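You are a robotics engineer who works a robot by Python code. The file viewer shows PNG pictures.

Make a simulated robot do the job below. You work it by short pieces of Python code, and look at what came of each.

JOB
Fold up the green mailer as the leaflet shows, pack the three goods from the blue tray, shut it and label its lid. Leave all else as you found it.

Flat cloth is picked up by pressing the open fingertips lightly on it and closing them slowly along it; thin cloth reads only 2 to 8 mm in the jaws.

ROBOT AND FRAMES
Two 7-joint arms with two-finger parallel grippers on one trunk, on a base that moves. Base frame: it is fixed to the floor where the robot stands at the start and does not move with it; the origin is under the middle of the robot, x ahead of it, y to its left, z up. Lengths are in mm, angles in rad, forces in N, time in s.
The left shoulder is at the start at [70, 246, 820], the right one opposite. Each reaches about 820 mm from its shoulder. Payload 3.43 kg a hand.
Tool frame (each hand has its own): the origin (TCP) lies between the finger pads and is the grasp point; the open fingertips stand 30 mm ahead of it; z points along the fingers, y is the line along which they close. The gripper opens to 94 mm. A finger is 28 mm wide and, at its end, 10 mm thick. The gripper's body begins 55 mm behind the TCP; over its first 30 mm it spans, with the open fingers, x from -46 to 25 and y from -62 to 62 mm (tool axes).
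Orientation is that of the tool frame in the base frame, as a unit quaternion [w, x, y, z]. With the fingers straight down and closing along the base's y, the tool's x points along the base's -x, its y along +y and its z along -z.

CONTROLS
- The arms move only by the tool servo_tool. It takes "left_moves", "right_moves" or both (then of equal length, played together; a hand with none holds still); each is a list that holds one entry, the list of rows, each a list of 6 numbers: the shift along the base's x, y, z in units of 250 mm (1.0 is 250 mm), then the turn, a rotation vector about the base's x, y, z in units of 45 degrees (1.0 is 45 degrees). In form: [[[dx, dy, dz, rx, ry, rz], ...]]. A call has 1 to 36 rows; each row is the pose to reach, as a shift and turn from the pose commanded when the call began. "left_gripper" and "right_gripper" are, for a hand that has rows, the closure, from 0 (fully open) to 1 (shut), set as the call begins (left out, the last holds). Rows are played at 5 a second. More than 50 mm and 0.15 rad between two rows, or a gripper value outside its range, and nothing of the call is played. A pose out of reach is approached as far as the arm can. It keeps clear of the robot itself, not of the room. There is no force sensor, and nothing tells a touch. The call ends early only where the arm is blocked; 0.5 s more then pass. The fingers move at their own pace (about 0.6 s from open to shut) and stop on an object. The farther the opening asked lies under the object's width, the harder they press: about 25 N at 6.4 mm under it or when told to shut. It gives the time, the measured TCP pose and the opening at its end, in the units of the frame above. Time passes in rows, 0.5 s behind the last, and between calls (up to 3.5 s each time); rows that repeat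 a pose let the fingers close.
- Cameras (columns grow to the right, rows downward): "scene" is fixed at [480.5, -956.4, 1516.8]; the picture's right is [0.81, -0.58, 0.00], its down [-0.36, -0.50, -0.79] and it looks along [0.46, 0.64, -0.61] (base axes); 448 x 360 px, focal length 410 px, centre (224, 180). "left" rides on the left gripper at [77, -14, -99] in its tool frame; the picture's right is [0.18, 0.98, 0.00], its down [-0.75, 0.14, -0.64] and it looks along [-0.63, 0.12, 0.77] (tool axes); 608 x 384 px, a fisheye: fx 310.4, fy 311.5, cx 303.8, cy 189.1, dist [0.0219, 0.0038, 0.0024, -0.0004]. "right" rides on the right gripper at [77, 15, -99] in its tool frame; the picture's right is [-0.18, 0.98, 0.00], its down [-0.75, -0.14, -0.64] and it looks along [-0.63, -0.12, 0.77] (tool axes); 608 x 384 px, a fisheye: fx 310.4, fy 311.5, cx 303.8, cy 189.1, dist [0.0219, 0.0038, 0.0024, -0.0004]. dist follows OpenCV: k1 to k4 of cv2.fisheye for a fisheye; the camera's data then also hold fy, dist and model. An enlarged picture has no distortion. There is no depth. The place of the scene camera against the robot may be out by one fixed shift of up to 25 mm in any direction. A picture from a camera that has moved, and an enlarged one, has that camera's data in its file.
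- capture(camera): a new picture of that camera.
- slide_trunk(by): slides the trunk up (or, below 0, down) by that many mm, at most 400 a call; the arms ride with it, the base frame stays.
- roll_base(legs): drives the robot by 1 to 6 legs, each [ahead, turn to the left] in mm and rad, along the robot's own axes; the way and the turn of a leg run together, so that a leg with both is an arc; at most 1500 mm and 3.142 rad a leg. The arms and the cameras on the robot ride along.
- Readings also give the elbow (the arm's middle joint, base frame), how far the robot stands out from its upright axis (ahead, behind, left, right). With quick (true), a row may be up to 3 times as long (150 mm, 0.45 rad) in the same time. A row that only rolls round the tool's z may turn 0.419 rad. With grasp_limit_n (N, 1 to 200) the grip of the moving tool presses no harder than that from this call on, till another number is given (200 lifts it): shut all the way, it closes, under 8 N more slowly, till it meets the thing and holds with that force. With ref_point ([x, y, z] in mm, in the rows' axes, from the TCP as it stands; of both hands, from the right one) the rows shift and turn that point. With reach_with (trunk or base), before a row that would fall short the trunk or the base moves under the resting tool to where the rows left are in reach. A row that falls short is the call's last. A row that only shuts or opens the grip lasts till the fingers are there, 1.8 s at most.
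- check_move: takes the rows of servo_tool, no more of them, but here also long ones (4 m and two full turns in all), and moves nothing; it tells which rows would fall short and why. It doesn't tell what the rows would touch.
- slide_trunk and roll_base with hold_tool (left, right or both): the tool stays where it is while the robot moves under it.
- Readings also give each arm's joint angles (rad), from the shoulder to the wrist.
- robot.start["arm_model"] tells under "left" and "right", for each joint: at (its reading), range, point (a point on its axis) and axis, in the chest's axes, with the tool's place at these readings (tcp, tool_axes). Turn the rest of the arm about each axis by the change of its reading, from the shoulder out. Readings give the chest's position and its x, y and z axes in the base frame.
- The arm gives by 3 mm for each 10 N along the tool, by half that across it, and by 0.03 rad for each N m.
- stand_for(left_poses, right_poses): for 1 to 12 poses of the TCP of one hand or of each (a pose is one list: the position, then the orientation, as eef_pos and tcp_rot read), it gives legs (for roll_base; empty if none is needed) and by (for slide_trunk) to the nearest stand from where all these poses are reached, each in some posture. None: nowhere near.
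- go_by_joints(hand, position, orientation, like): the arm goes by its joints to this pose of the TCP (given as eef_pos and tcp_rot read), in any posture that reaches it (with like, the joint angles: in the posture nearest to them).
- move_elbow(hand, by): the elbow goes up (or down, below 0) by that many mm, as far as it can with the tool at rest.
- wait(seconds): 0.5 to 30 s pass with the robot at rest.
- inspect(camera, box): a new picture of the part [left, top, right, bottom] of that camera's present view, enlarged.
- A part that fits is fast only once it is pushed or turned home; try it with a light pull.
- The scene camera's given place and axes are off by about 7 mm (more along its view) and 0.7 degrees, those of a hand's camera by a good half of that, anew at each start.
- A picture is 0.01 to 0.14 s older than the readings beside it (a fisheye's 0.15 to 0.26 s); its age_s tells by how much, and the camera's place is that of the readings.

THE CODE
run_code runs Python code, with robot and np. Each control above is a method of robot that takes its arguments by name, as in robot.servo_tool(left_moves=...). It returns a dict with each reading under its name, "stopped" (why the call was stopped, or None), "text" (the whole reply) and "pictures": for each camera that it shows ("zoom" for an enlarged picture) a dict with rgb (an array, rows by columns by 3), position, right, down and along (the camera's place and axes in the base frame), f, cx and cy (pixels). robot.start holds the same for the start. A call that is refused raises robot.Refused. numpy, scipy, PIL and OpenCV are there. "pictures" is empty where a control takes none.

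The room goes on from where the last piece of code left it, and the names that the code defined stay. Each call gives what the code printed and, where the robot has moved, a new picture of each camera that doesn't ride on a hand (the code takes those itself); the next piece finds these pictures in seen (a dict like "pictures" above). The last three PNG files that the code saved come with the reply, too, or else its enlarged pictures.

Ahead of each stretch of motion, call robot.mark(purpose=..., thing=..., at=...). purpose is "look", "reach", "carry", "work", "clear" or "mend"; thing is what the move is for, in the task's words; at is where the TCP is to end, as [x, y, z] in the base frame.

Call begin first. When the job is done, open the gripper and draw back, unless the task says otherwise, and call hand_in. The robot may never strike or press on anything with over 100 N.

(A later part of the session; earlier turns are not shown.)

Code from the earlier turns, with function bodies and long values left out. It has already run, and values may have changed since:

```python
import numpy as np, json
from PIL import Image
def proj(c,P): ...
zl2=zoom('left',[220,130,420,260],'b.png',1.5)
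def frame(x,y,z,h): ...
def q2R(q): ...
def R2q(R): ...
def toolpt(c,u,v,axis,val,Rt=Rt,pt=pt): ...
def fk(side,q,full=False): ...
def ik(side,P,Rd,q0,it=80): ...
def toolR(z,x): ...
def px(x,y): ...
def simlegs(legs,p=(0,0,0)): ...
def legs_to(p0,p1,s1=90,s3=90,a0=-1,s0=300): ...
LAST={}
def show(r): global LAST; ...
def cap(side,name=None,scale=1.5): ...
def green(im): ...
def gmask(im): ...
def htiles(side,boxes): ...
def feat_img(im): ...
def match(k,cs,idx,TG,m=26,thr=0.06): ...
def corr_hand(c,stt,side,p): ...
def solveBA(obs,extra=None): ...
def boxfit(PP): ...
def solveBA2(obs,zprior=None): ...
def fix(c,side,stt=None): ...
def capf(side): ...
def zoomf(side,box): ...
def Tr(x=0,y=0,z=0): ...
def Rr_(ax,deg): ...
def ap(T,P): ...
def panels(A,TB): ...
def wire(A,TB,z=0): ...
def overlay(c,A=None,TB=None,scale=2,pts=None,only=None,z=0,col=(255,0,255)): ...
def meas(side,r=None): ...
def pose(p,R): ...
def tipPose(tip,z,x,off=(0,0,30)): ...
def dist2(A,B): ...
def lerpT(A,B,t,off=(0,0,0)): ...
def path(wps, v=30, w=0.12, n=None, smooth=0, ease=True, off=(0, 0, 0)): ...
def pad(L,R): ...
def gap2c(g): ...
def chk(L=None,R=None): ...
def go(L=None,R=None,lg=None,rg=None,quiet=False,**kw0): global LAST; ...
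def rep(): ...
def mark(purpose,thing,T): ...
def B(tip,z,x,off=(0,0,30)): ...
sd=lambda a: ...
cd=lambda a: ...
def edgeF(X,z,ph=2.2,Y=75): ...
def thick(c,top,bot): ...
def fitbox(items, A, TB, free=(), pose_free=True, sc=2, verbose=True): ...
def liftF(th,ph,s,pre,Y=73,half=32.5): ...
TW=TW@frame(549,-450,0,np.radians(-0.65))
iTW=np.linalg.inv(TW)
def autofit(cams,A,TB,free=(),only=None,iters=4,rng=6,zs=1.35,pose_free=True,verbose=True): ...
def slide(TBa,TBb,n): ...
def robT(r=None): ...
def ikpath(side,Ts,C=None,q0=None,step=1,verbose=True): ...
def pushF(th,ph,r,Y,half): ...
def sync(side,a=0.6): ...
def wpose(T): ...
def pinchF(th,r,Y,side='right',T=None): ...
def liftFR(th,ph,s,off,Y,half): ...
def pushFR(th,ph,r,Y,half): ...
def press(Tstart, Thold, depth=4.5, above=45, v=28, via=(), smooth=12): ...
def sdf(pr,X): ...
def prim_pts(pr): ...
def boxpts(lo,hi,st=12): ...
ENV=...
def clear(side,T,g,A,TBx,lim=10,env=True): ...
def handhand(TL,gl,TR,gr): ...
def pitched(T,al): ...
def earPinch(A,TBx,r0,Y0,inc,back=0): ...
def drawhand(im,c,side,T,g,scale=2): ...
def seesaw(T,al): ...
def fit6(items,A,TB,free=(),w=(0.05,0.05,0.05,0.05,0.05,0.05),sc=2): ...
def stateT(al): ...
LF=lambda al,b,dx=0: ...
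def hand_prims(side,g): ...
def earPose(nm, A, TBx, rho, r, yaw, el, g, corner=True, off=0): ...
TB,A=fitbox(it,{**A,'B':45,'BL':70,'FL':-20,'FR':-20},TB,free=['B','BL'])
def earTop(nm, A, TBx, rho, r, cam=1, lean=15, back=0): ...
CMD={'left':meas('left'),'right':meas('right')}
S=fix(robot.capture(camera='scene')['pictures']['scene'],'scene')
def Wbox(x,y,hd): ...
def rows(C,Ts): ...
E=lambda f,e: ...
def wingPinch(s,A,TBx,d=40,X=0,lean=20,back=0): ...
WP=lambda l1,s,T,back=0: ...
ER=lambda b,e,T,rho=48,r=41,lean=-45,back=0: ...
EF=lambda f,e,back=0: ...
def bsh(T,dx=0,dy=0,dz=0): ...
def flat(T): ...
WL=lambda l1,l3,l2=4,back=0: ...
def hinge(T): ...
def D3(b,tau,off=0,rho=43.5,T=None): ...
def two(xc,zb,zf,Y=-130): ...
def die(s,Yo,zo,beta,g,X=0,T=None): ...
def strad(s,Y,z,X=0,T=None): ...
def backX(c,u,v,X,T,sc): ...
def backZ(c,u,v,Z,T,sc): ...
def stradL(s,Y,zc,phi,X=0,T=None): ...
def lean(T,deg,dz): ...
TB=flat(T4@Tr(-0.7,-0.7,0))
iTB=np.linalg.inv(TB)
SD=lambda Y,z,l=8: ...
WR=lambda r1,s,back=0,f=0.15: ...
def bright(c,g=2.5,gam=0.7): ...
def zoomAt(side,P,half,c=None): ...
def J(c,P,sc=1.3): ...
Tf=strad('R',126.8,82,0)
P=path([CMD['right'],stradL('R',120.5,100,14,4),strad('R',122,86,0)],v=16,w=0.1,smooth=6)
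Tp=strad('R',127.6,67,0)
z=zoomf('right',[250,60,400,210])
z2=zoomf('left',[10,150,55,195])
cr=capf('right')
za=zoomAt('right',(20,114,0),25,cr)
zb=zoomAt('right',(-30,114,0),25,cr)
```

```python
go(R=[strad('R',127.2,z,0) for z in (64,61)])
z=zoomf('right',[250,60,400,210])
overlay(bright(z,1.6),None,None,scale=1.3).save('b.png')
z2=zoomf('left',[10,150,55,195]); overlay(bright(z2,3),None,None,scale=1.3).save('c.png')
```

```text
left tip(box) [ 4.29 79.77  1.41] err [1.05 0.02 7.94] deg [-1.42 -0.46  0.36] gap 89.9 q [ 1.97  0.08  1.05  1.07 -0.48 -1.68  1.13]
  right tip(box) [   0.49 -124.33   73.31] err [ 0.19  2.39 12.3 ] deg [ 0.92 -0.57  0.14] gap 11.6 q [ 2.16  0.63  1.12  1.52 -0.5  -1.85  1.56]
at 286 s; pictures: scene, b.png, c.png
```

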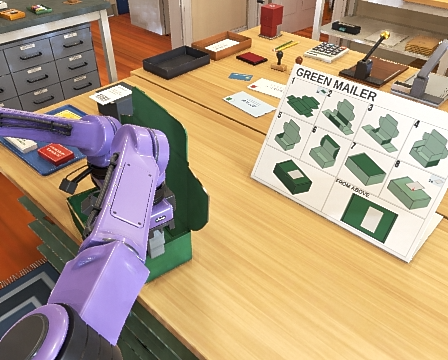

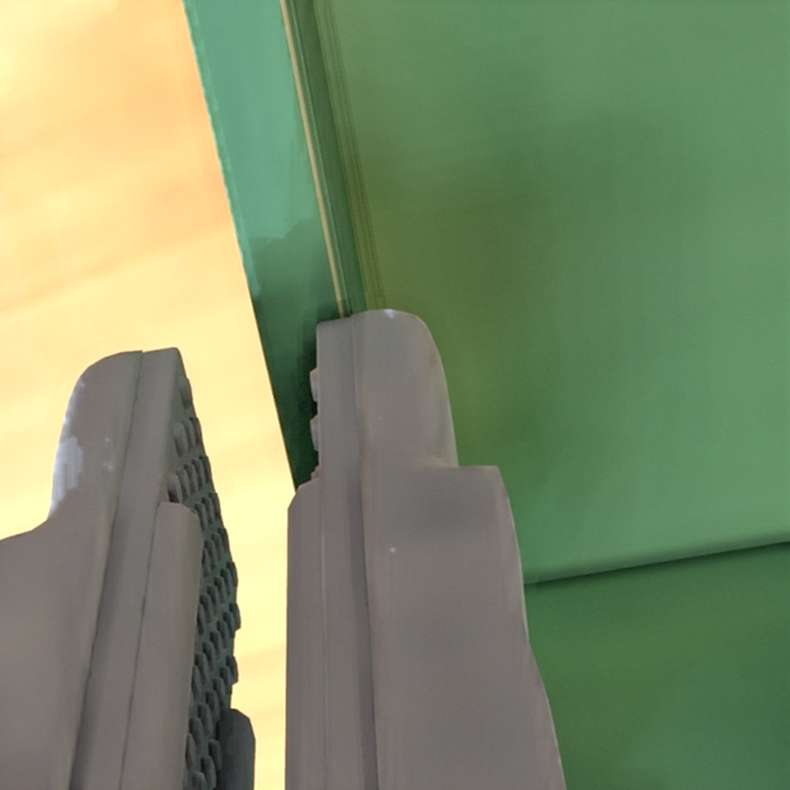

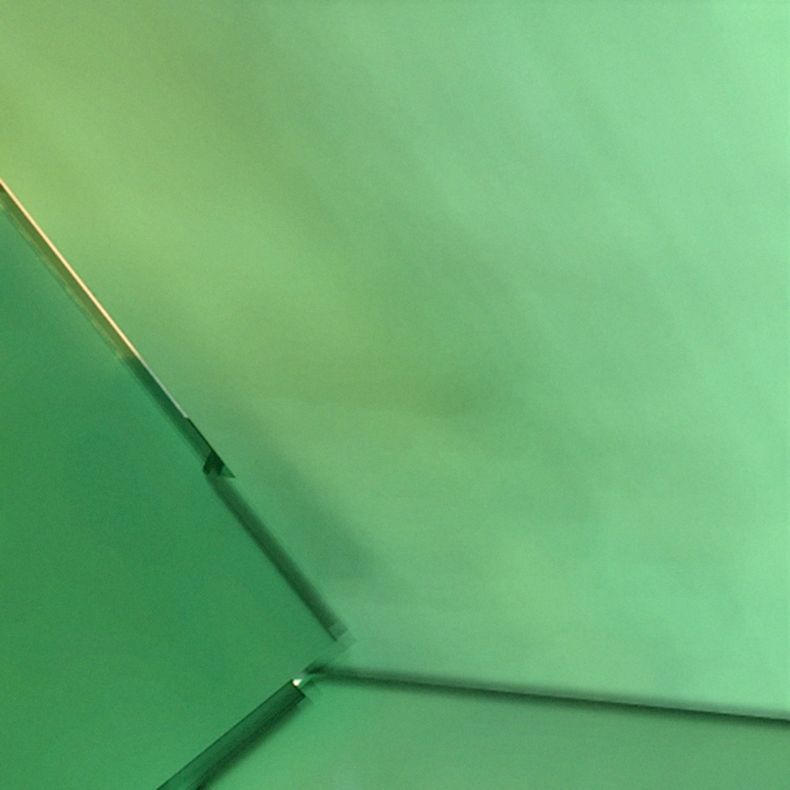

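```python
Tq=strad('R',120.5,86,0)
mark('clear','right side wall of the mailer',Tq)
go(R=[strad('R',127,68,0),strad('R',127,76,0),strad('R',125.5,83,0),Tq])
A.update(R1=90,R2=88,R3=92)
z2=zoomf('left',[0,120,90,210]); overlay(bright(z2,3),None,None,scale=1.3).save('a.png')
zs=zoomf('scene',[0,60,150,190]); overlay(zs,None,None,scale=2).save('b.png')
```

```text
left tip(box) [ 4.25 79.65  1.31] err [1.25 0.02 7.84] deg [-1.65  0.    0.26] gap 89.8 q [ 1.97  0.08  1.06  1.07 -0.47 -1.69  1.13]
  right tip(box) [   0.89 -119.68   84.1 ] err [ 0.83  0.69 -1.9 ] deg [ 0.23 -0.11  0.03] gap 11.7 q [ 2.19  0.59  1.11  1.49 -0.45 -1.88  1.57]
at 287 s; pictures: scene, a.png, b.png
```

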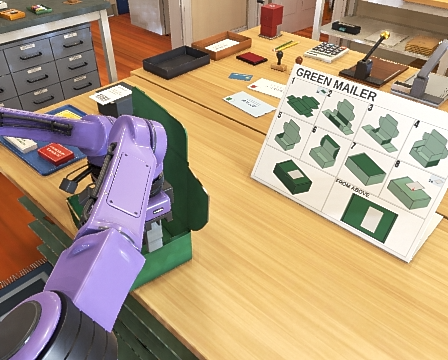

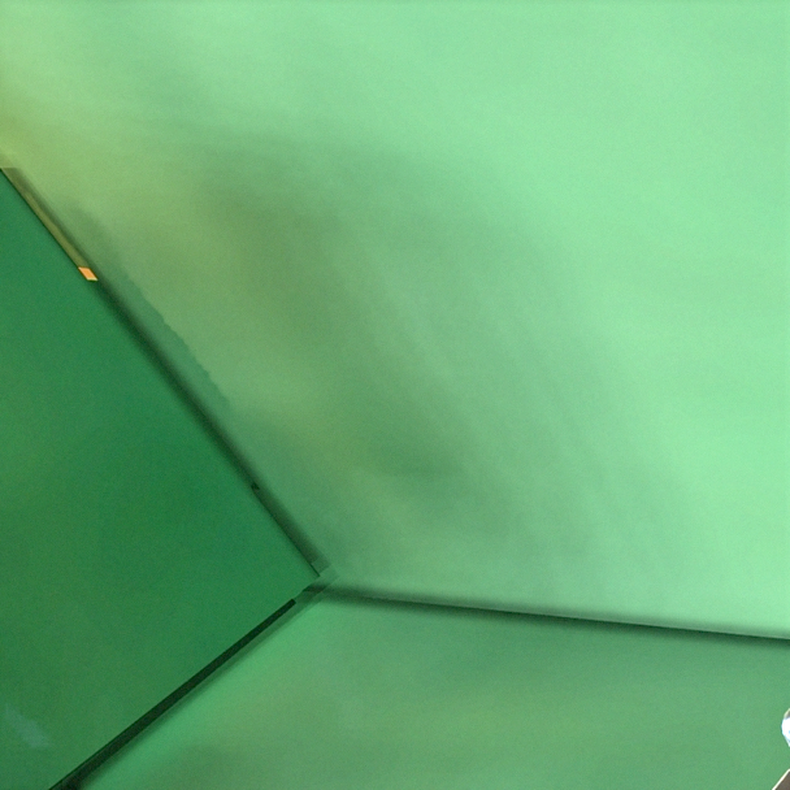

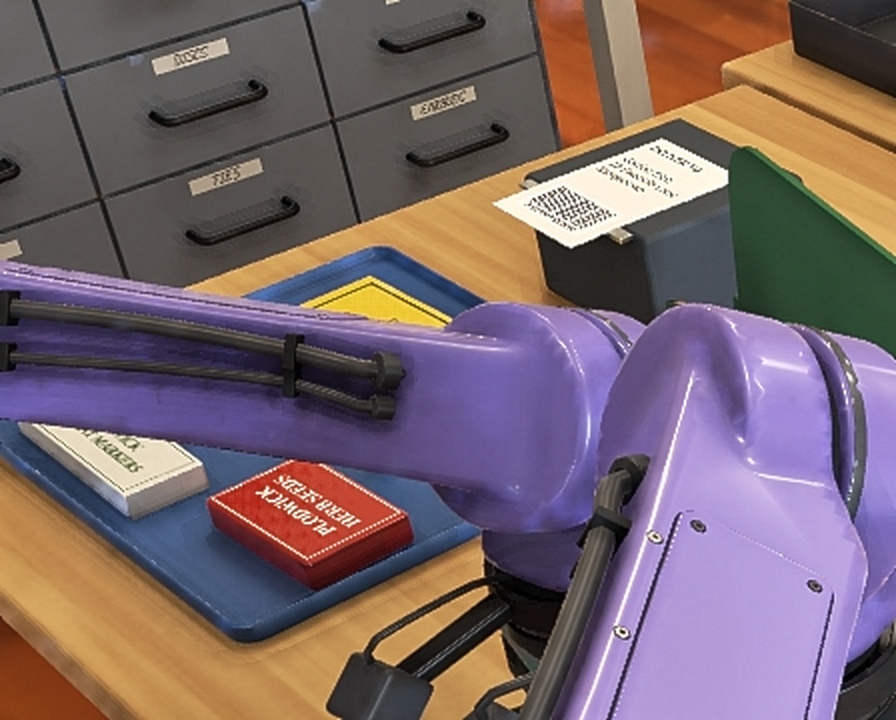

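```python
pics={k:v for k,v in globals().items() if isinstance(v,dict) and 'rgb' in v}
for k,v in pics.items():
    p=ap(iTW,v['position']); a=TW[:3,:3].T@np.array(v['along'])
    uv=proj(v,np.array([ap(TW,(240,510,20))]))[0]; h,w=v['rgb'].shape[:2]
    ok=0<uv[0]<w and 0<uv[1]<h and (ap(TW,(240,510,20))-v['position'])@np.array(v['along'])>0
    if ok: print(k,p.round(),round(v['f']),uv.round())
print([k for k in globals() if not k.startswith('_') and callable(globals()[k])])
print(ENV)
```

```text
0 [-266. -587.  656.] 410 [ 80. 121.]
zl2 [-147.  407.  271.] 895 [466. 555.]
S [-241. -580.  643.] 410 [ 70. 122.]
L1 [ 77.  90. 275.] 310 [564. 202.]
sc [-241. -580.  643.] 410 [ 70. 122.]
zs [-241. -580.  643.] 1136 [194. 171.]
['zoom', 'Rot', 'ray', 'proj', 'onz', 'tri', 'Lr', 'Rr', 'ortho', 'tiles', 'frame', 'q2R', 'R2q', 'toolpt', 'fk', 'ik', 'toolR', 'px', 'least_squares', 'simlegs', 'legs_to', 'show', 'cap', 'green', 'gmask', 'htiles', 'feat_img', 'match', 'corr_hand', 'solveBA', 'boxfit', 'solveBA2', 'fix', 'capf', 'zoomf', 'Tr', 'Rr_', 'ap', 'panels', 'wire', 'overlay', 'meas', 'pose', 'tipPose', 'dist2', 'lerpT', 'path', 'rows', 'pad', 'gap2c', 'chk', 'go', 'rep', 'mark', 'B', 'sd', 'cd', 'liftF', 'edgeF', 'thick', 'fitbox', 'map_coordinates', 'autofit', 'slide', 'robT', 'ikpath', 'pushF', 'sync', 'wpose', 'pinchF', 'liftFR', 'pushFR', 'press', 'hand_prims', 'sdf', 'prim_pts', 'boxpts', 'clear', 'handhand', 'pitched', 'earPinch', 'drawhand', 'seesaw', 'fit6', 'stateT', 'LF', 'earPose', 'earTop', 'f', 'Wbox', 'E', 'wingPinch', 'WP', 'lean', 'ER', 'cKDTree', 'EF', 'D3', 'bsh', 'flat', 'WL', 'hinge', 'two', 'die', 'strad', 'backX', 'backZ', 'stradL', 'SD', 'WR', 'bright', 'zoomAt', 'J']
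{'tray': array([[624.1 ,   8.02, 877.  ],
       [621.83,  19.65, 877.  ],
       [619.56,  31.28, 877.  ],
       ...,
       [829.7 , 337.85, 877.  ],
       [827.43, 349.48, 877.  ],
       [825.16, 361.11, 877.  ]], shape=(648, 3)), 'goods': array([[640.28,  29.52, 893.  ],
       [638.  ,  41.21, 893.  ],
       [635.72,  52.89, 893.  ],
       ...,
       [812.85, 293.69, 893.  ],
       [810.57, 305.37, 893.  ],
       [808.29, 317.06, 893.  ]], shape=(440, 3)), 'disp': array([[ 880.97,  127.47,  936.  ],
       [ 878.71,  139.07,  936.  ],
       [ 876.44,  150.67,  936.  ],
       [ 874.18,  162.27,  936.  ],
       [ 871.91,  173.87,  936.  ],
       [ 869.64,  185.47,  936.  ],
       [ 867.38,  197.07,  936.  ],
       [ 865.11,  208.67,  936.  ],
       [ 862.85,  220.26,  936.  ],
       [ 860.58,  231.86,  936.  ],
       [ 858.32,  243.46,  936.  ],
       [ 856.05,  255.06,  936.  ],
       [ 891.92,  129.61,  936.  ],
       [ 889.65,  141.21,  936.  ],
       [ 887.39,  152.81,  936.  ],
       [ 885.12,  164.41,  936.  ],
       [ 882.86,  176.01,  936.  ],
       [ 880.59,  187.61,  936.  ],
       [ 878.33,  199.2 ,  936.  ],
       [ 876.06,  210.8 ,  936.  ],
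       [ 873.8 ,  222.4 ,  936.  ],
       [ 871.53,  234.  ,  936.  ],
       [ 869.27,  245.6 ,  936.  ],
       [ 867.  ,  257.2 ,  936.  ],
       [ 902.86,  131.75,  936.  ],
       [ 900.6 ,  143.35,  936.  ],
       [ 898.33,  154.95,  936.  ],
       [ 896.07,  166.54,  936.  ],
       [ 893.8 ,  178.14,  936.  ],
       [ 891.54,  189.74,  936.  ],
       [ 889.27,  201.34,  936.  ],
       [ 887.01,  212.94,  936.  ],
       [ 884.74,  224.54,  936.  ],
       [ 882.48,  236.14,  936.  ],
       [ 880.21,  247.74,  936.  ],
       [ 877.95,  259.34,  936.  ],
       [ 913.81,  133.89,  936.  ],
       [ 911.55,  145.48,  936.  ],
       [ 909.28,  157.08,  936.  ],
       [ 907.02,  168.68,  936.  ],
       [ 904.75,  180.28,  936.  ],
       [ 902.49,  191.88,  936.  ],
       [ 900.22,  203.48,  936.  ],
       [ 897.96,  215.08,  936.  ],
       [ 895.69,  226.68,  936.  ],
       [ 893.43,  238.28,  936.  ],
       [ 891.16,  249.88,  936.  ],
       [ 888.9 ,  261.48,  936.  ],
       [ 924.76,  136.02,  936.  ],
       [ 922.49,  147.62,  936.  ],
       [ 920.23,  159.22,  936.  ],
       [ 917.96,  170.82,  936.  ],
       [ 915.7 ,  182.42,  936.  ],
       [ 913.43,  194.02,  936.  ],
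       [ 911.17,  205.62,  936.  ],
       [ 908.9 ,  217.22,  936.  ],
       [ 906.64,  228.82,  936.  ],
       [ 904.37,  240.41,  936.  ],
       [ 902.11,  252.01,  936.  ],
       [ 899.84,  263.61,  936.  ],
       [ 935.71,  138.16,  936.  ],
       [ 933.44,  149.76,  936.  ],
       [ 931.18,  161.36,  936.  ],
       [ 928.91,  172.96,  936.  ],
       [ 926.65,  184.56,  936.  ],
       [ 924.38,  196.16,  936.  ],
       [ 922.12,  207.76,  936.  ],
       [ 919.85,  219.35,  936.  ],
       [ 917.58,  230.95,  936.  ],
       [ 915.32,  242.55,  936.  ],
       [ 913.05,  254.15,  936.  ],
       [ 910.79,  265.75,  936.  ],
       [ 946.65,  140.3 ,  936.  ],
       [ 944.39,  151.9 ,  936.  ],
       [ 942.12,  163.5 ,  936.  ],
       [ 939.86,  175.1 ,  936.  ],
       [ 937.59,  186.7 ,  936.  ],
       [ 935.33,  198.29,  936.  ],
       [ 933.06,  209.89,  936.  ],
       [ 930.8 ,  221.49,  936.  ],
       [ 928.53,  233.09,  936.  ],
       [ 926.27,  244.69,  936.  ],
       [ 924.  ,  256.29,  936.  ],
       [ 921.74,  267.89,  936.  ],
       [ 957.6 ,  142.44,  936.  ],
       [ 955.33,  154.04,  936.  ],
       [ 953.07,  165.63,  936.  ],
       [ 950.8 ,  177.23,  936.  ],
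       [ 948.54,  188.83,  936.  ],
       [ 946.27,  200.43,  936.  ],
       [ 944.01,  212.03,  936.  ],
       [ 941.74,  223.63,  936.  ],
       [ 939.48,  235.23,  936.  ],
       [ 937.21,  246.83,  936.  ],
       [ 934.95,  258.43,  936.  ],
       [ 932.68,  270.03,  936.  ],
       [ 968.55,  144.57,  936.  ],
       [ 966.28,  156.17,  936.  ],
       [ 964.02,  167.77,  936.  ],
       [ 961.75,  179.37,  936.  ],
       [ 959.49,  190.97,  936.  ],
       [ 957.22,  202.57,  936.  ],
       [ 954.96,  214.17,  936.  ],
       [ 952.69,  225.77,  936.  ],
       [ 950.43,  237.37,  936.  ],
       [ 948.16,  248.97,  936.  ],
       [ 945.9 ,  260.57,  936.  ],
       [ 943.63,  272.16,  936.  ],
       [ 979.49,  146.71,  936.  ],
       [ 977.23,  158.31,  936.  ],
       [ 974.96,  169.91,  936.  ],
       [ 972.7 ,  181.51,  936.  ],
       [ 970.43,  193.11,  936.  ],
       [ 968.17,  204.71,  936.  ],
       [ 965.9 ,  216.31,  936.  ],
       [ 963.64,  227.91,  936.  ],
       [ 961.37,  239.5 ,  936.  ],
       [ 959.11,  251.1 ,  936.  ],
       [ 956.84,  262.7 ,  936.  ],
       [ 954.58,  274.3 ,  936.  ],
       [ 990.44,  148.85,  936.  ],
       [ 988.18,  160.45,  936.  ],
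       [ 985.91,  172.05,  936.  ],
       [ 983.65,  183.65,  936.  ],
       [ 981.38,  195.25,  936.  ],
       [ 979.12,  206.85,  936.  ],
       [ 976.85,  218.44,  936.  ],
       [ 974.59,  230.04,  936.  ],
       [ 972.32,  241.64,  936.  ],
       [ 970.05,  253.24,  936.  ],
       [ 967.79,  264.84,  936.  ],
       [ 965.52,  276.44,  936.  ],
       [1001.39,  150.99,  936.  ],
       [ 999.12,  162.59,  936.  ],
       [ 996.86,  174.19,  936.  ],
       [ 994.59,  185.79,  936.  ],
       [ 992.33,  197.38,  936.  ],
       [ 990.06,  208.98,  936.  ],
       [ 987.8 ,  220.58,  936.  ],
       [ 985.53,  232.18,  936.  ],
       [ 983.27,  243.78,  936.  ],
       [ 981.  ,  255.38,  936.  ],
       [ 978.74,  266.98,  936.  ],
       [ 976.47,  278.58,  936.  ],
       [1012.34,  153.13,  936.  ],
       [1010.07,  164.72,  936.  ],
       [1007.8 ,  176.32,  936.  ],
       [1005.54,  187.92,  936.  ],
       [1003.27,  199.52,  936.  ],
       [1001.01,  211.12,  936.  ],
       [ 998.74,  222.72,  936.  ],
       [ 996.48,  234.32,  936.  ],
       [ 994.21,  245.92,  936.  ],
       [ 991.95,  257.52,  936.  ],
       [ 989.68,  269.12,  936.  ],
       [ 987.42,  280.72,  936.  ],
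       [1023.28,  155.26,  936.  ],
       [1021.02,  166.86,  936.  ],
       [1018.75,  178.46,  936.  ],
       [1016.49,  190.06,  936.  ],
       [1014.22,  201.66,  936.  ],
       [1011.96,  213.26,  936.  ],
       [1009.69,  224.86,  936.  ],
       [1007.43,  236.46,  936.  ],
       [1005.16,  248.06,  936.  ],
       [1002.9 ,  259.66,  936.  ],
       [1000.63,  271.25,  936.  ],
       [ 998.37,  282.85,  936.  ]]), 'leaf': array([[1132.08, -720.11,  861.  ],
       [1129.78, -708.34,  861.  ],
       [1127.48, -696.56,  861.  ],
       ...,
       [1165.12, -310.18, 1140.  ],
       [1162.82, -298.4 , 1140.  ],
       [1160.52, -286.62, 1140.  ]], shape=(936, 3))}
at 287 s; pictures: none, as the robot has not moved
```

```python
overlay(zl2,None,None,scale=1.5).save('a.png')
im=Image.fromarray(S['rgb']).crop((0,70,150,190)).resize((900,720),Image.LANCZOS); im.save('b.png')
```

```text
at 287 s; pictures: a.png, b.png
```

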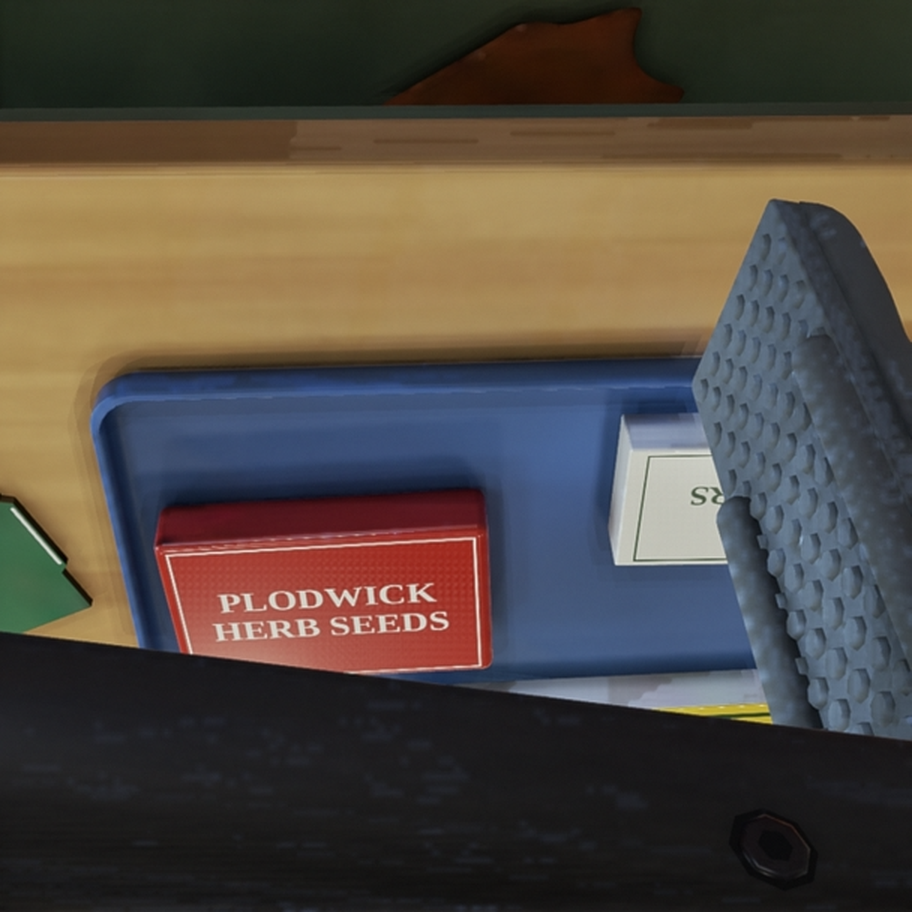

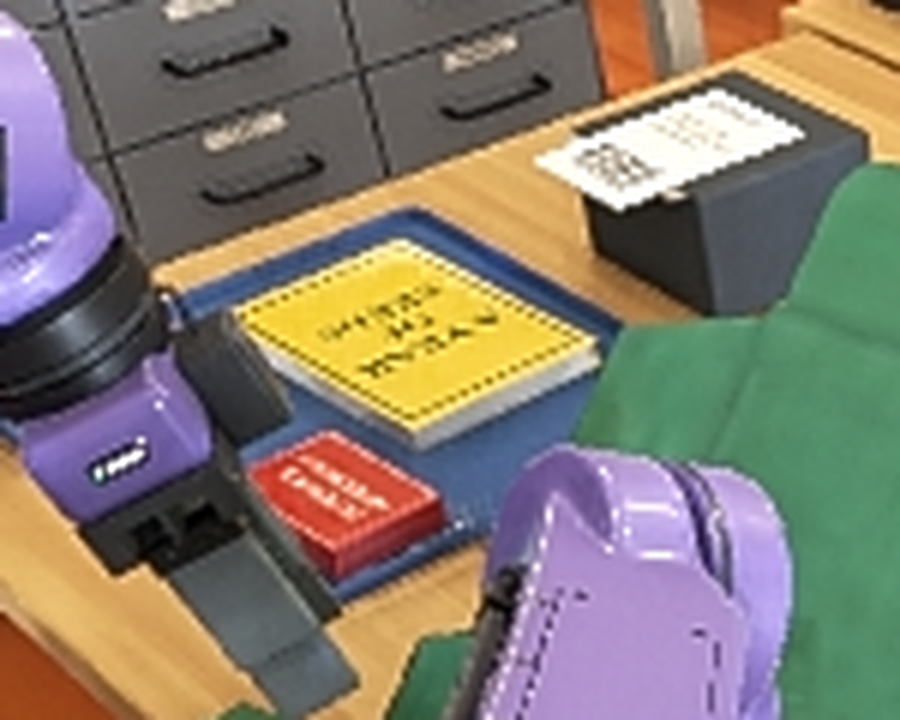

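```python
cl=capf('left'); cr=capf('right'); zs=zoomf('scene',[50,70,230,300])
overlay(cl,A,TB,scale=1.6,only=['base','L2','F','B','L1']).save('a.png')
overlay(zs,A,TB,scale=2.2,only=['lid','tuck','DL','DR','R1','F','B','R2']).save('b.png')
# chest for a base stand (x,y,h) in table frame
def chestAt(x,y,h,dz=0): return TW@Tr(x,y,0)@Rr_('z',h)@Tr(-18.7,0,159+dz)
print(ap(iTW,robT()[:3,3]), ap(iTW,[*LAST['robot x, y, heading'][:2],861]))
def WP_(tip,lean_,yaw=0): return TW@Tr(*tip)@Rr_('z',yaw)@tipPose((0,0,0),(sd(lean_),0,-cd(lean_)),(-cd(lean_),0,-sd(lean_)))
qL=np.array(LAST['left_joint angles']); qR=np.array(LAST['right_joint angles'])
for st in [(-320,130,32),(-300,140,30),(-290,160,28),(-300,250,0)]:
    C=chestAt(*st); print(st)
    for nm,(x,y,z) in (('book',(240,510,8)),('up',(225,400,100)),('box',(235,110,8))):
        o=[]
        for s,q,sg in (('left',qL,1),('right',qR,-1)):
            X=np.linalg.inv(C)@WP_((x,y+sg*94,z),20); qq,ep,er,mg,sv,pts=ik(s,X[:3,3],X[:3,:3],q,it=80)
            o.append((round(ep,1),round(mg,2),round(sv,2),qq.round(2).tolist(),ap(iTW@C,pts[3]).round().tolist()))
        print('  ',nm,*o)
```

```text
[-490.49   46.7   159.  ] [-472.43   41.64    0.  ]
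(-320, 130, 32)
   book (np.float64(0.0), np.float64(0.57), np.float64(0.16), [1.82, 0.17, 1.18, 0.67, -0.71, -1.42, 0.29], [-165.0, 542.0, 212.0]) (np.float64(0.0), np.float64(0.49), np.float64(0.31), [2.08, 0.09, 0.98, 1.18, -0.8, -1.53, 1.95], [89.0, 95.0, 278.0])
   up (np.float64(0.0), np.float64(0.57), np.float64(0.25), [2.05, 0.17, 1.22, 0.98, -0.67, -1.52, 0.64], [-183.0, 531.0, 275.0]) (np.float64(0.0), np.float64(0.59), np.float64(0.4), [2.38, 0.44, 1.0, 1.61, -0.72, -1.67, 2.02], [91.0, -23.0, 338.0])
   box (np.float64(0.0), np.float64(0.05), np.float64(0.25), [1.87, -0.36, 1.39, 0.94, -1.0, -1.48, 1.17], [-114.0, 398.0, 223.0]) (np.float64(0.0), np.float64(0.19), np.float64(0.36), [2.1, 1.65, 1.28, 2.32, -1.12, -2.0, 1.87], [28.0, -286.0, 150.0])
(-300, 140, 30)
   book (np.float64(0.0), np.float64(0.76), np.float64(0.25), [1.9, 0.35, 1.15, 0.99, -0.79, -1.34, 0.41], [-170.0, 586.0, 230.0]) (np.float64(0.0), np.float64(0.47), np.float64(0.32), [2.11, 0.07, 0.99, 1.25, -0.8, -1.52, 1.99], [102.0, 94.0, 285.0])
   up (np.float64(0.0), np.float64(0.7), np.float64(0.31), [2.11, 0.3, 1.21, 1.2, -0.72, -1.49, 0.73], [-178.0, 564.0, 287.0]) (np.float64(0.0), np.float64(0.57), np.float64(0.41), [2.4, 0.43, 1.02, 1.66, -0.71, -1.66, 2.05], [101.0, -24.0, 343.0])
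   box (np.float64(0.0), np.float64(0.14), np.float64(0.3), [1.92, -0.26, 1.37, 1.12, -1.0, -1.45, 1.28], [-91.0, 426.0, 239.0]) (np.float64(0.0), np.float64(0.14), np.float64(0.35), [2.1, 1.65, 1.28, 2.37, -1.1, -2.01, 1.89], [33.0, -288.0, 150.0])
(-290, 160, 28)
   book (np.float64(0.0), np.float64(0.86), np.float64(0.3), [1.96, 0.46, 1.13, 1.18, -0.84, -1.31, 0.51], [-170.0, 621.0, 241.0]) (np.float64(0.0), np.float64(0.48), np.float64(0.34), [2.14, 0.08, 1.0, 1.33, -0.82, -1.5, 2.01], [109.0, 94.0, 293.0])
   up (np.float64(0.0), np.float64(0.77), np.float64(0.34), [2.14, 0.37, 1.21, 1.33, -0.75, -1.48, 0.83], [-171.0, 593.0, 293.0]) (np.float64(0.0), np.float64(0.56), np.float64(0.42), [2.41, 0.45, 1.05, 1.72, -0.72, -1.66, 2.07], [104.0, -25.0, 343.0])
   box (np.float64(0.0), np.float64(0.16), np.float64(0.31), [1.95, -0.24, 1.36, 1.19, -1.0, -1.45, 1.36], [-74.0, 443.0, 246.0]) (np.float64(0.0), np.float64(0.12), np.float64(0.35), [2.09, 1.67, 1.3, 2.39, -1.1, -2.0, 1.85], [22.0, -283.0, 147.0])
(-300, 250, 0)
   book (np.float64(0.0), np.float64(0.64), np.float64(0.43), [2.18, 1.25, 1.06, 1.88, -1.13, -1.53, 1.06], [-131.0, 763.0, 208.0]) (np.float64(0.0), np.float64(0.12), np.float64(0.27), [1.92, -0.28, 1.32, 0.99, -0.97, -1.62, 1.75], [23.0, 113.0, 235.0])
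   up (np.float64(0.0), np.float64(0.62), np.float64(0.45), [2.3, 0.99, 1.18, 1.9, -0.89, -1.72, 1.38], [-91.0, 724.0, 264.0]) (np.float64(0.0), np.float64(0.5), np.float64(0.36), [2.23, 0.1, 1.26, 1.42, -0.75, -1.61, 1.72], [3.0, 4.0, 321.0])
   box (np.float64(0.0), np.float64(0.49), np.float64(0.37), [2.15, 0.09, 1.12, 1.52, -0.93, -1.37, 1.71], [18.0, 497.0, 298.0]) (np.float64(0.0), np.float64(0.56), np.float64(0.44), [2.1, 1.0, 1.15, 1.96, -1.15, -1.52, 1.38], [-73.0, -225.0, 233.0])
at 287 s; pictures: a.png, b.png
```

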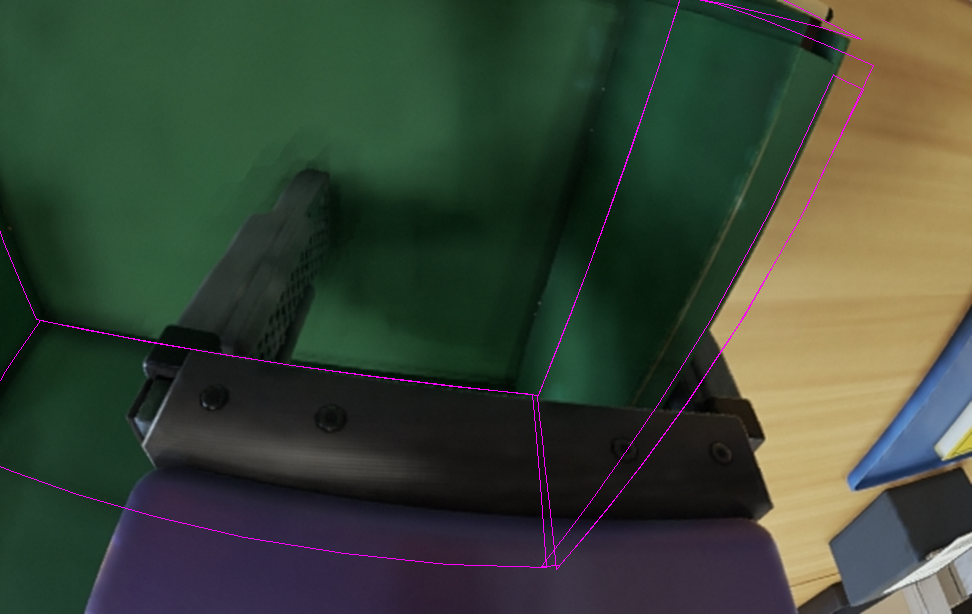

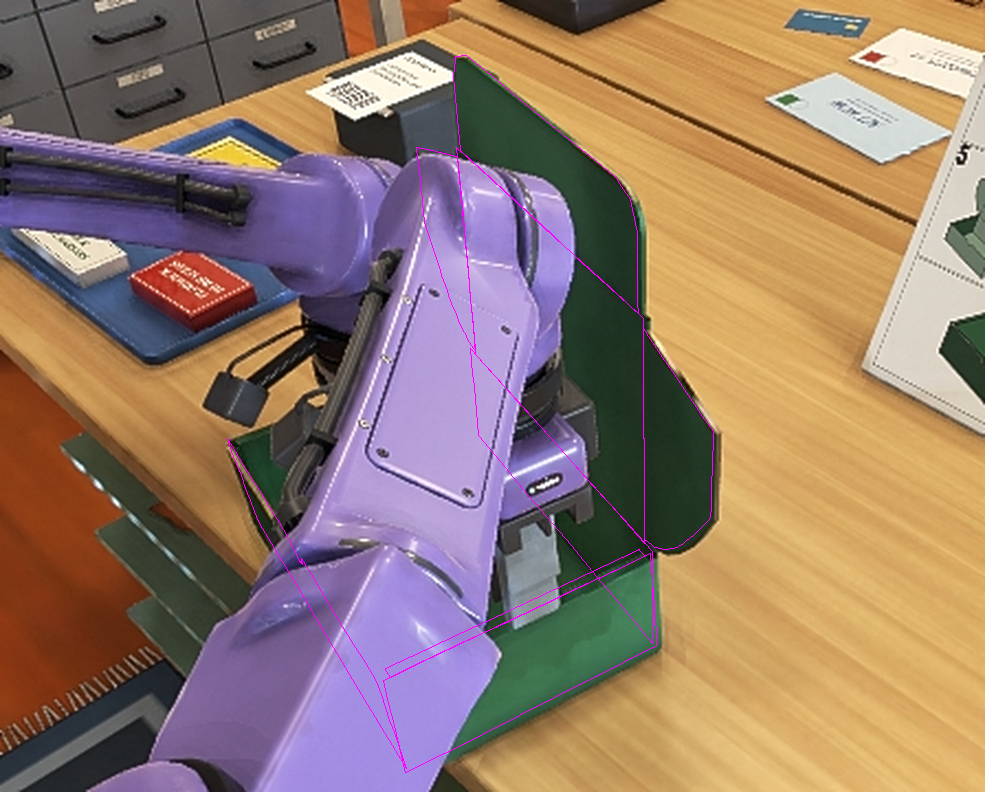

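```python
for u,v in [(850,42),(790,175),(712,325),(807,52),(750,185),(640,400)]: print(backZ(cl,u,v,75.5,TB,1.6).round(1))
for u,v in [(620,30),(590,130),(540,303),(513,385)]: print('foot',backZ(cl,u,v,0,TB,1.6).round(1))
overlay(cr,A,TB,scale=1.6,only=['base','R2','L2','F','B']).save('a.png')
```

```text
[-81.3 114.5  75.5]
[-60.7 114.2  75.5]
[-32.  114.7  75.5]
[-77.5 108.4  75.5]
[-57.5 108.4  75.5]
[-11.7 109.4  75.5]
foot [-65.4 106.7   0. ]
foot [-35.8 106.5   0. ]
foot [ 28.2 107.9   0. ]
foot [ 72.3 108.1   0. ]
at 287 s; pictures: a.png
```

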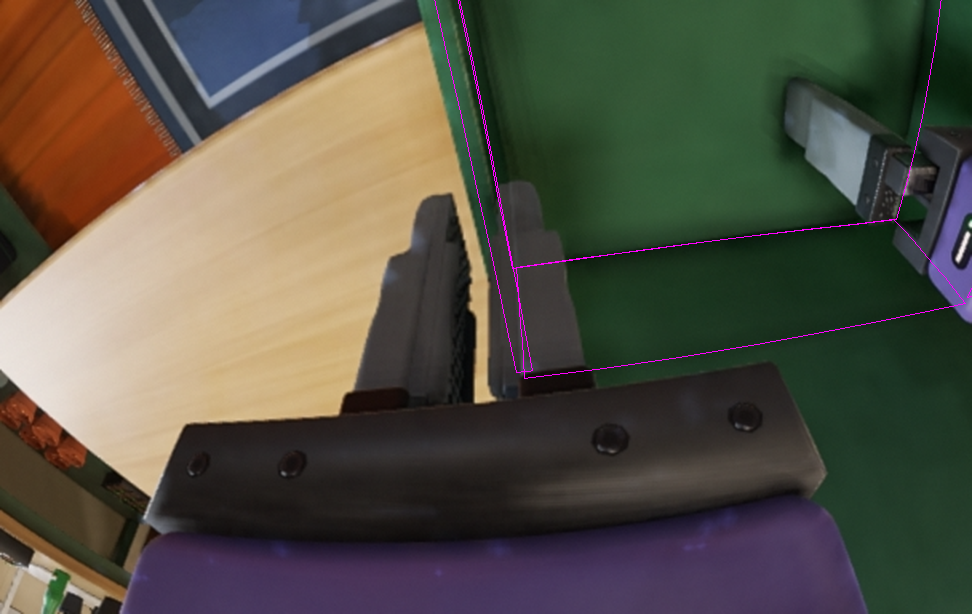

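```python
print(robot.start['text'][:1500])
for u,v in [(935,30),(925,80),(910,140)]: print('left foot from right cam',backZ(cr,u,v,0,TB,1.6).round(1))
for k in pics:
    v=pics[k]; print(k,ap(iTW,v['position']).round(),(TW[:3,:3].T@np.array(v['along'])).round(2),round(v['f']),end=' | ')
```

```text
time_s: 0.0
left_eef_pos: [483.0, 57.1, 1031.8]
left_tcp_rot: [0.001, 0.0, 1.0, 0.0]
left_finger_gap: 93.8
left_joint angles: [2.606, -0.171, 0.487, 0.606, 0.993, -2.651, 1.564]
left_elbow: [234.8, 184.4, 1049.4]
right_eef_pos: [407.7, -420.4, 1042.6]
right_tcp_rot: [0.0, 0.0, 1.0, 0.0]
right_finger_gap: 94.3
right_joint angles: [2.913, -0.005, -0.602, 1.084, 1.045, -2.405, 0.363]
right_elbow: [161.9, -262.3, 1096.4]
trunk travel left (down, up): [-400.0, 440.0]
robot x, y, heading: [2.8, 0.7, -0.003]
stands out: [531.0, 276.0, 309.0, 482.0]
chest position: [-12.7, 0.3, 822.8]
chest axes: [[0.9999, 0.0, 0.0165], [0.0, 1.0, 0.0002], [-0.0165, -0.0002, 0.9999]]
left foot from right cam [-37.8 117.8   0. ]
left foot from right cam [-10.2 115.8   0. ]
left foot from right cam [ 25.  113.2   0. ]
z [ -21. -100.  204.] [ 0.6  -0.24 -0.76] 1162 | c [ 16.  73. 136.] [ 0.64  0.   -0.77] 1060 | L0 [-147.  407.  271.] [ 0.65 -0.   -0.76] 310 | R0 [-307.  -18.  280.] [ 0.6  -0.24 -0.77] 310 | S0 [-266. -587.  656.] [ 0.57  0.54 -0.61] 410 | zl1 [-147.  407.  271.] [ 0.65 -0.   -0.76] 440 | zl2 [-147.  407.  271.] [ 0.65 -0.   -0.76] 895 | zr1 [-307.  -18.  280.] [ 0.6  -0.24 -0.77] 621 | za [ -21. -101.  206.] [ 0.6  -0.24 -0.76] 1315 | S [-241. -580.  643.] [ 0.58  0.54 -0.61] 410 | cs [-241. -580.  643.] [ 0.58  0.54 -0.61] 1136 | fa [-307.  -18.  280.] [ 0.6  -0.24 -0.77] 1057 | fb [-307.  -18.  280.] [ 0.6  -0.24 -0.77] 844 | zc [ 15. 113. 139.] [ 0.64 -0.01 -0.77] 2213 | L1 [ 77.  90.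 275.] [ 0.63  0.13 -0.77] 310 | R1 [   4. -359.  284.] [ 0.63 -0.11 -0.77] 310 | sc [-241. -580.  643.] [ 0.58  0.54 -0.61] 410 | la [ 77.  90. 275.] [ 0.63  0.13 -0.77] 1998 | lb [ 77.  90. 275.] [ 0.63  0.13 -0.77] 2136 | ra [   4. -359.  284.] [ 0.63 -0.11 -0.77] 2081 | rb [   4. -359.  284.] [ 0.63 -0.11 -0.77] 1975 | sf [-266. -587.  656.] [ 0.57  0.54 -0.61] 2042 | cl [ 16.  73. 136.] [ 0.64  0.   -0.77] 310 | cr [ -21. -101.  206.] [ 0.6  -0.24 -0.76] 310 | z0 [ 10. 130. 133.] [ 0.39 -0.51 -0.76] 2013 | z1 [ 12. 130. 134.] [ 0.38 -0.51 -0.77] 2013 | za_ [ 268. -113.  129.] [-0.14  0.63 -0.77] 2188 | zb_ [ 268. -113.  129.] [-0.14  0.63 -0.77] 2268 | zc_ [ 268. -113.  129.] [-0.14  0.63 -0.77] 1550 | sz [-241. -580.  643.] [ 0.58  0.54 -0.61] 919 | R1f [   3. -357.  283.] [ 0.63 -0.12 -0.77] 310 | cl140 [114. 207. 135.] [ 0.3  -0.56 -0.77] 310 | cl163 [113. 210. 135.] [ 0.31 -0.56 -0.77] 310 | sz2 [-241. -580.  643.] [ 0.58  0.54 -0.61] 1838 | zl [  6. 115. 130.] [ 0.76 -0.03 -0.65] 891 | zs [-241. -580.  643.] [ 0.58  0.54 -0.61] 1136 | zs2 [-241. -580.  643.] [ 0.58  0.54 -0.61] 3692 | zr [  21. -211.  200.] [ 0.24  0.6  -0.77] 855 | zs3 [-241. -580.  643.] [ 0.58  0.54 -0.61] 4084 | zb [ -21. -101.  206.] [ 0.6  -0.24 -0.76] 1050 | zd [-241. -580.  643.] [ 0.58  0.54 -0.61] 5908 | z2 [ 15.  74. 135.] [ 0.64  0.   -0.77] 956 | z3 [ 16.  73. 136.] [ 0.64  0.   -0.77] 2268 | z4 [-37. -89.  99.] [ 0.86 -0.31 -0.41] 920 | zz [ 16.  73. 136.] [ 0.64  0.   -0.77] 2268 | zz2 [ 16.  73. 136.] [ 0.64  0.   -0.77] 2268 | zz3 [ 16.  73. 136.] [ 0.64  0.   -0.77] 1060 |
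at 287 s; pictures: none, as the robot has not moved
```

```python
def BP(tip,lean_,T=None): return (TB if T is None else T)@Tr(*tip)@tipPose((0,0,0),(sd(lean_),0,-cd(lean_)),(-cd(lean_),0,-sd(lean_)))
TLp=BP((-30,112,55),18)
PL=path([CMD['left'],BP((3,82,6),0),BP((-8,105,35),8),TLp],v=16,w=0.1,smooth=10)
TRo=WP_((-30,-170,160),-18,0)
PR=path([CMD['right'],BP((-5,-122,120),0),TRo],v=22,w=0.1,smooth=15)
print(len(PL),len(PR)); chk(PL,PR)
for T in PL: print(ap(iTB,ap(T,(0,0,30))).round(),clear('left',T,90,A,TB@Tr(y=-5),4))
```

```text
7 7
check: every row is in reach
[ 2. 83.  3.] {'f-|base': 2}
[ 0. 88. 13.] {}
[-3. 95. 23.] {}
[ -8. 103.  33.] {}
[-16. 107.  42.] {}
[-23. 110.  49.] {}
[-30. 112.  55.] {}
at 287 s; pictures: scene
```

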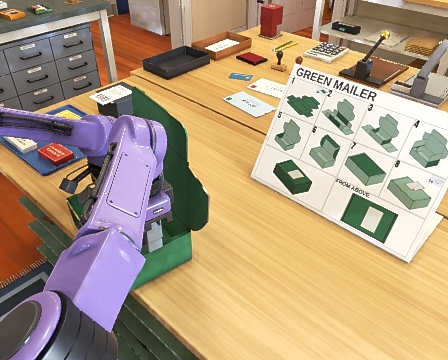

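```python
PL=[BP((3,80.5,-1),0)]+PL; PR=[lerpT(CMD['right'],PR[0],0.5)]+PR
mark('reach','left side wall of the mailer',TLp)
go(PL,PR,rg=0)
cl=capf('left'); cr=capf('right')
overlay(cl,A,TB,scale=1.6,only=['base','L2','F','B']).save('a.png')
overlay(bright(cr,1.5),None,None,scale=1.6).save('b.png')
```

```text
left tip(box) [-28.99 111.89  54.4 ] err [ 0.91 -0.18 -0.63] deg [ 0.09 -0.19  0.15] gap 89.9 q [ 2.24  0.41  1.04  1.65 -0.83 -1.35  1.25]
  right tip(box) [ -69.33 -180.19  155.74] err [ 1.9   1.37 -1.53] deg [ 0.14 -0.18 -0.03] gap 0.1 q [ 2.38  0.65  1.    1.47  0.16 -2.4   1.61]
at 290 s; pictures: scene, a.png, b.png
```

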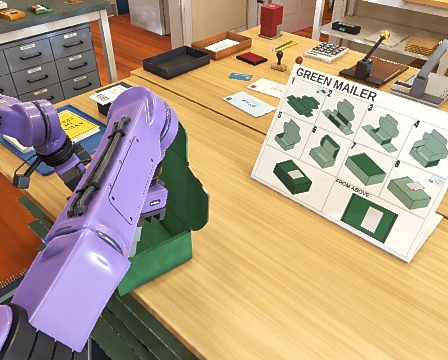

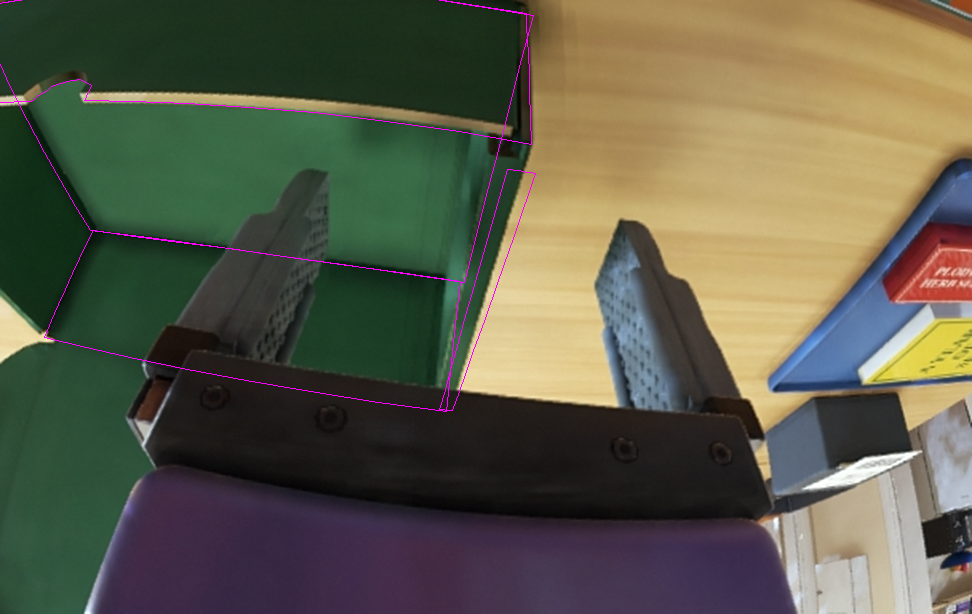

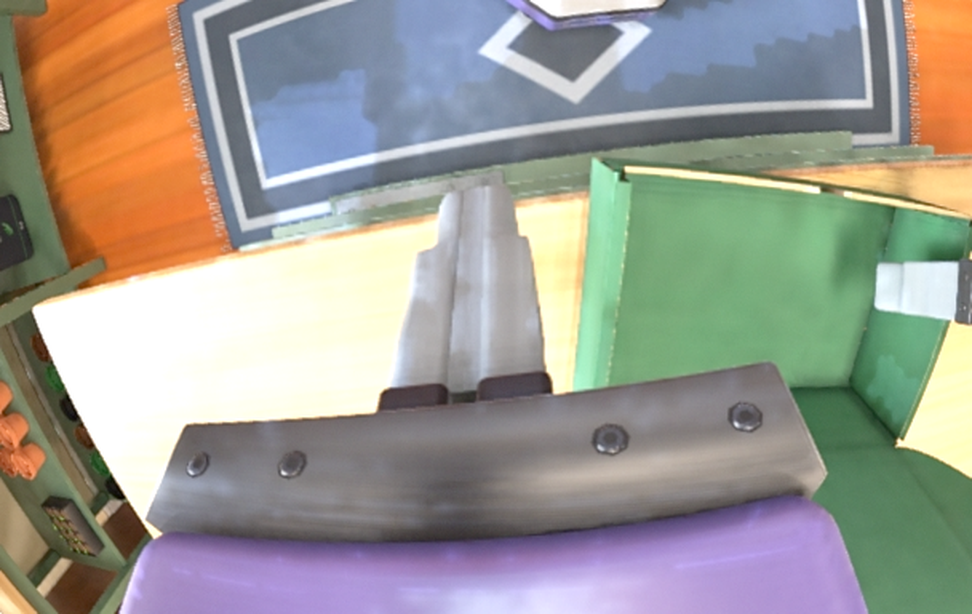

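```python
zb=zoomf('right',[300,0,430,40]); overlay(zb,None,None,scale=1.5).save('a.png')
TR0=np.eye(4); x,y,h=LAST['robot x, y, heading']; TR0=Tr(x,y,0)@Rr_('z',np.degrees(h))
for Z in (20,150,300):
    print(Z,[backZ(cr,u,v,Z,TR0,1.6).round().tolist() for u,v in [(507,0),(553,28),(645,18),(665,5)]])
for Z in (-861,-700,-450,-200):
    print(Z,[backZ(cr,u,v,Z,TW,1.6).round().tolist() for u,v in [(333,203),(850,133),(273,230),(932,148),(240,248)]])
for u,v in [(534,145),(460,385),(497,150),(440,380)]: print(backZ(cl,u,v,75.5,TB,1.6).round(1))
zt=zoomf('scene',[0,80,130,180]); overlay(zt,None,None,scale=2).save('b.png')
zt2=zoomf('left',[470,80,608,330]); overlay(zt2,None,None,scale=1.5).save('c.png')
```

```text
20 [[161.0, -181.0, 20.0], [241.0, -92.0, 20.0], [241.0, 119.0, 20.0], [214.0, 171.0, 20.0]]
150 [[189.0, -182.0, 150.0], [260.0, -103.0, 150.0], [260.0, 83.0, 150.0], [236.0, 129.0, 150.0]]
300 [[222.0, -184.0, 300.0], [282.0, -117.0, 300.0], [282.0, 42.0, 300.0], [261.0, 81.0, 300.0]]
-861 [[77.0, -643.0, -861.0], [70.0, 705.0, -861.0], [112.0, -832.0, -861.0], [119.0, 1019.0, -861.0], [140.0, -951.0, -861.0]]
-700 [[58.0, -576.0, -700.0], [51.0, 586.0, -700.0], [88.0, -738.0, -700.0], [94.0, 857.0, -700.0], [112.0, -840.0, -700.0]]
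-450 [[28.0, -471.0, -450.0], [23.0, 402.0, -450.0], [50.0, -593.0, -450.0], [54.0, 606.0, -450.0], [68.0, -670.0, -450.0]]
-200 [[-3.0, -366.0, -200.0], [-6.0, 218.0, -200.0], [12.0, -447.0, -200.0], [15.0, 354.0, -200.0], [24.0, -499.0, -200.0]]
[-84.5 118.2  75.5]
[ 42.1 119.7  75.5]
[-81.3 111.   75.5]
[ 39.6 111.1  75.5]
at 290 s; pictures: a.png, b.png, c.png
```

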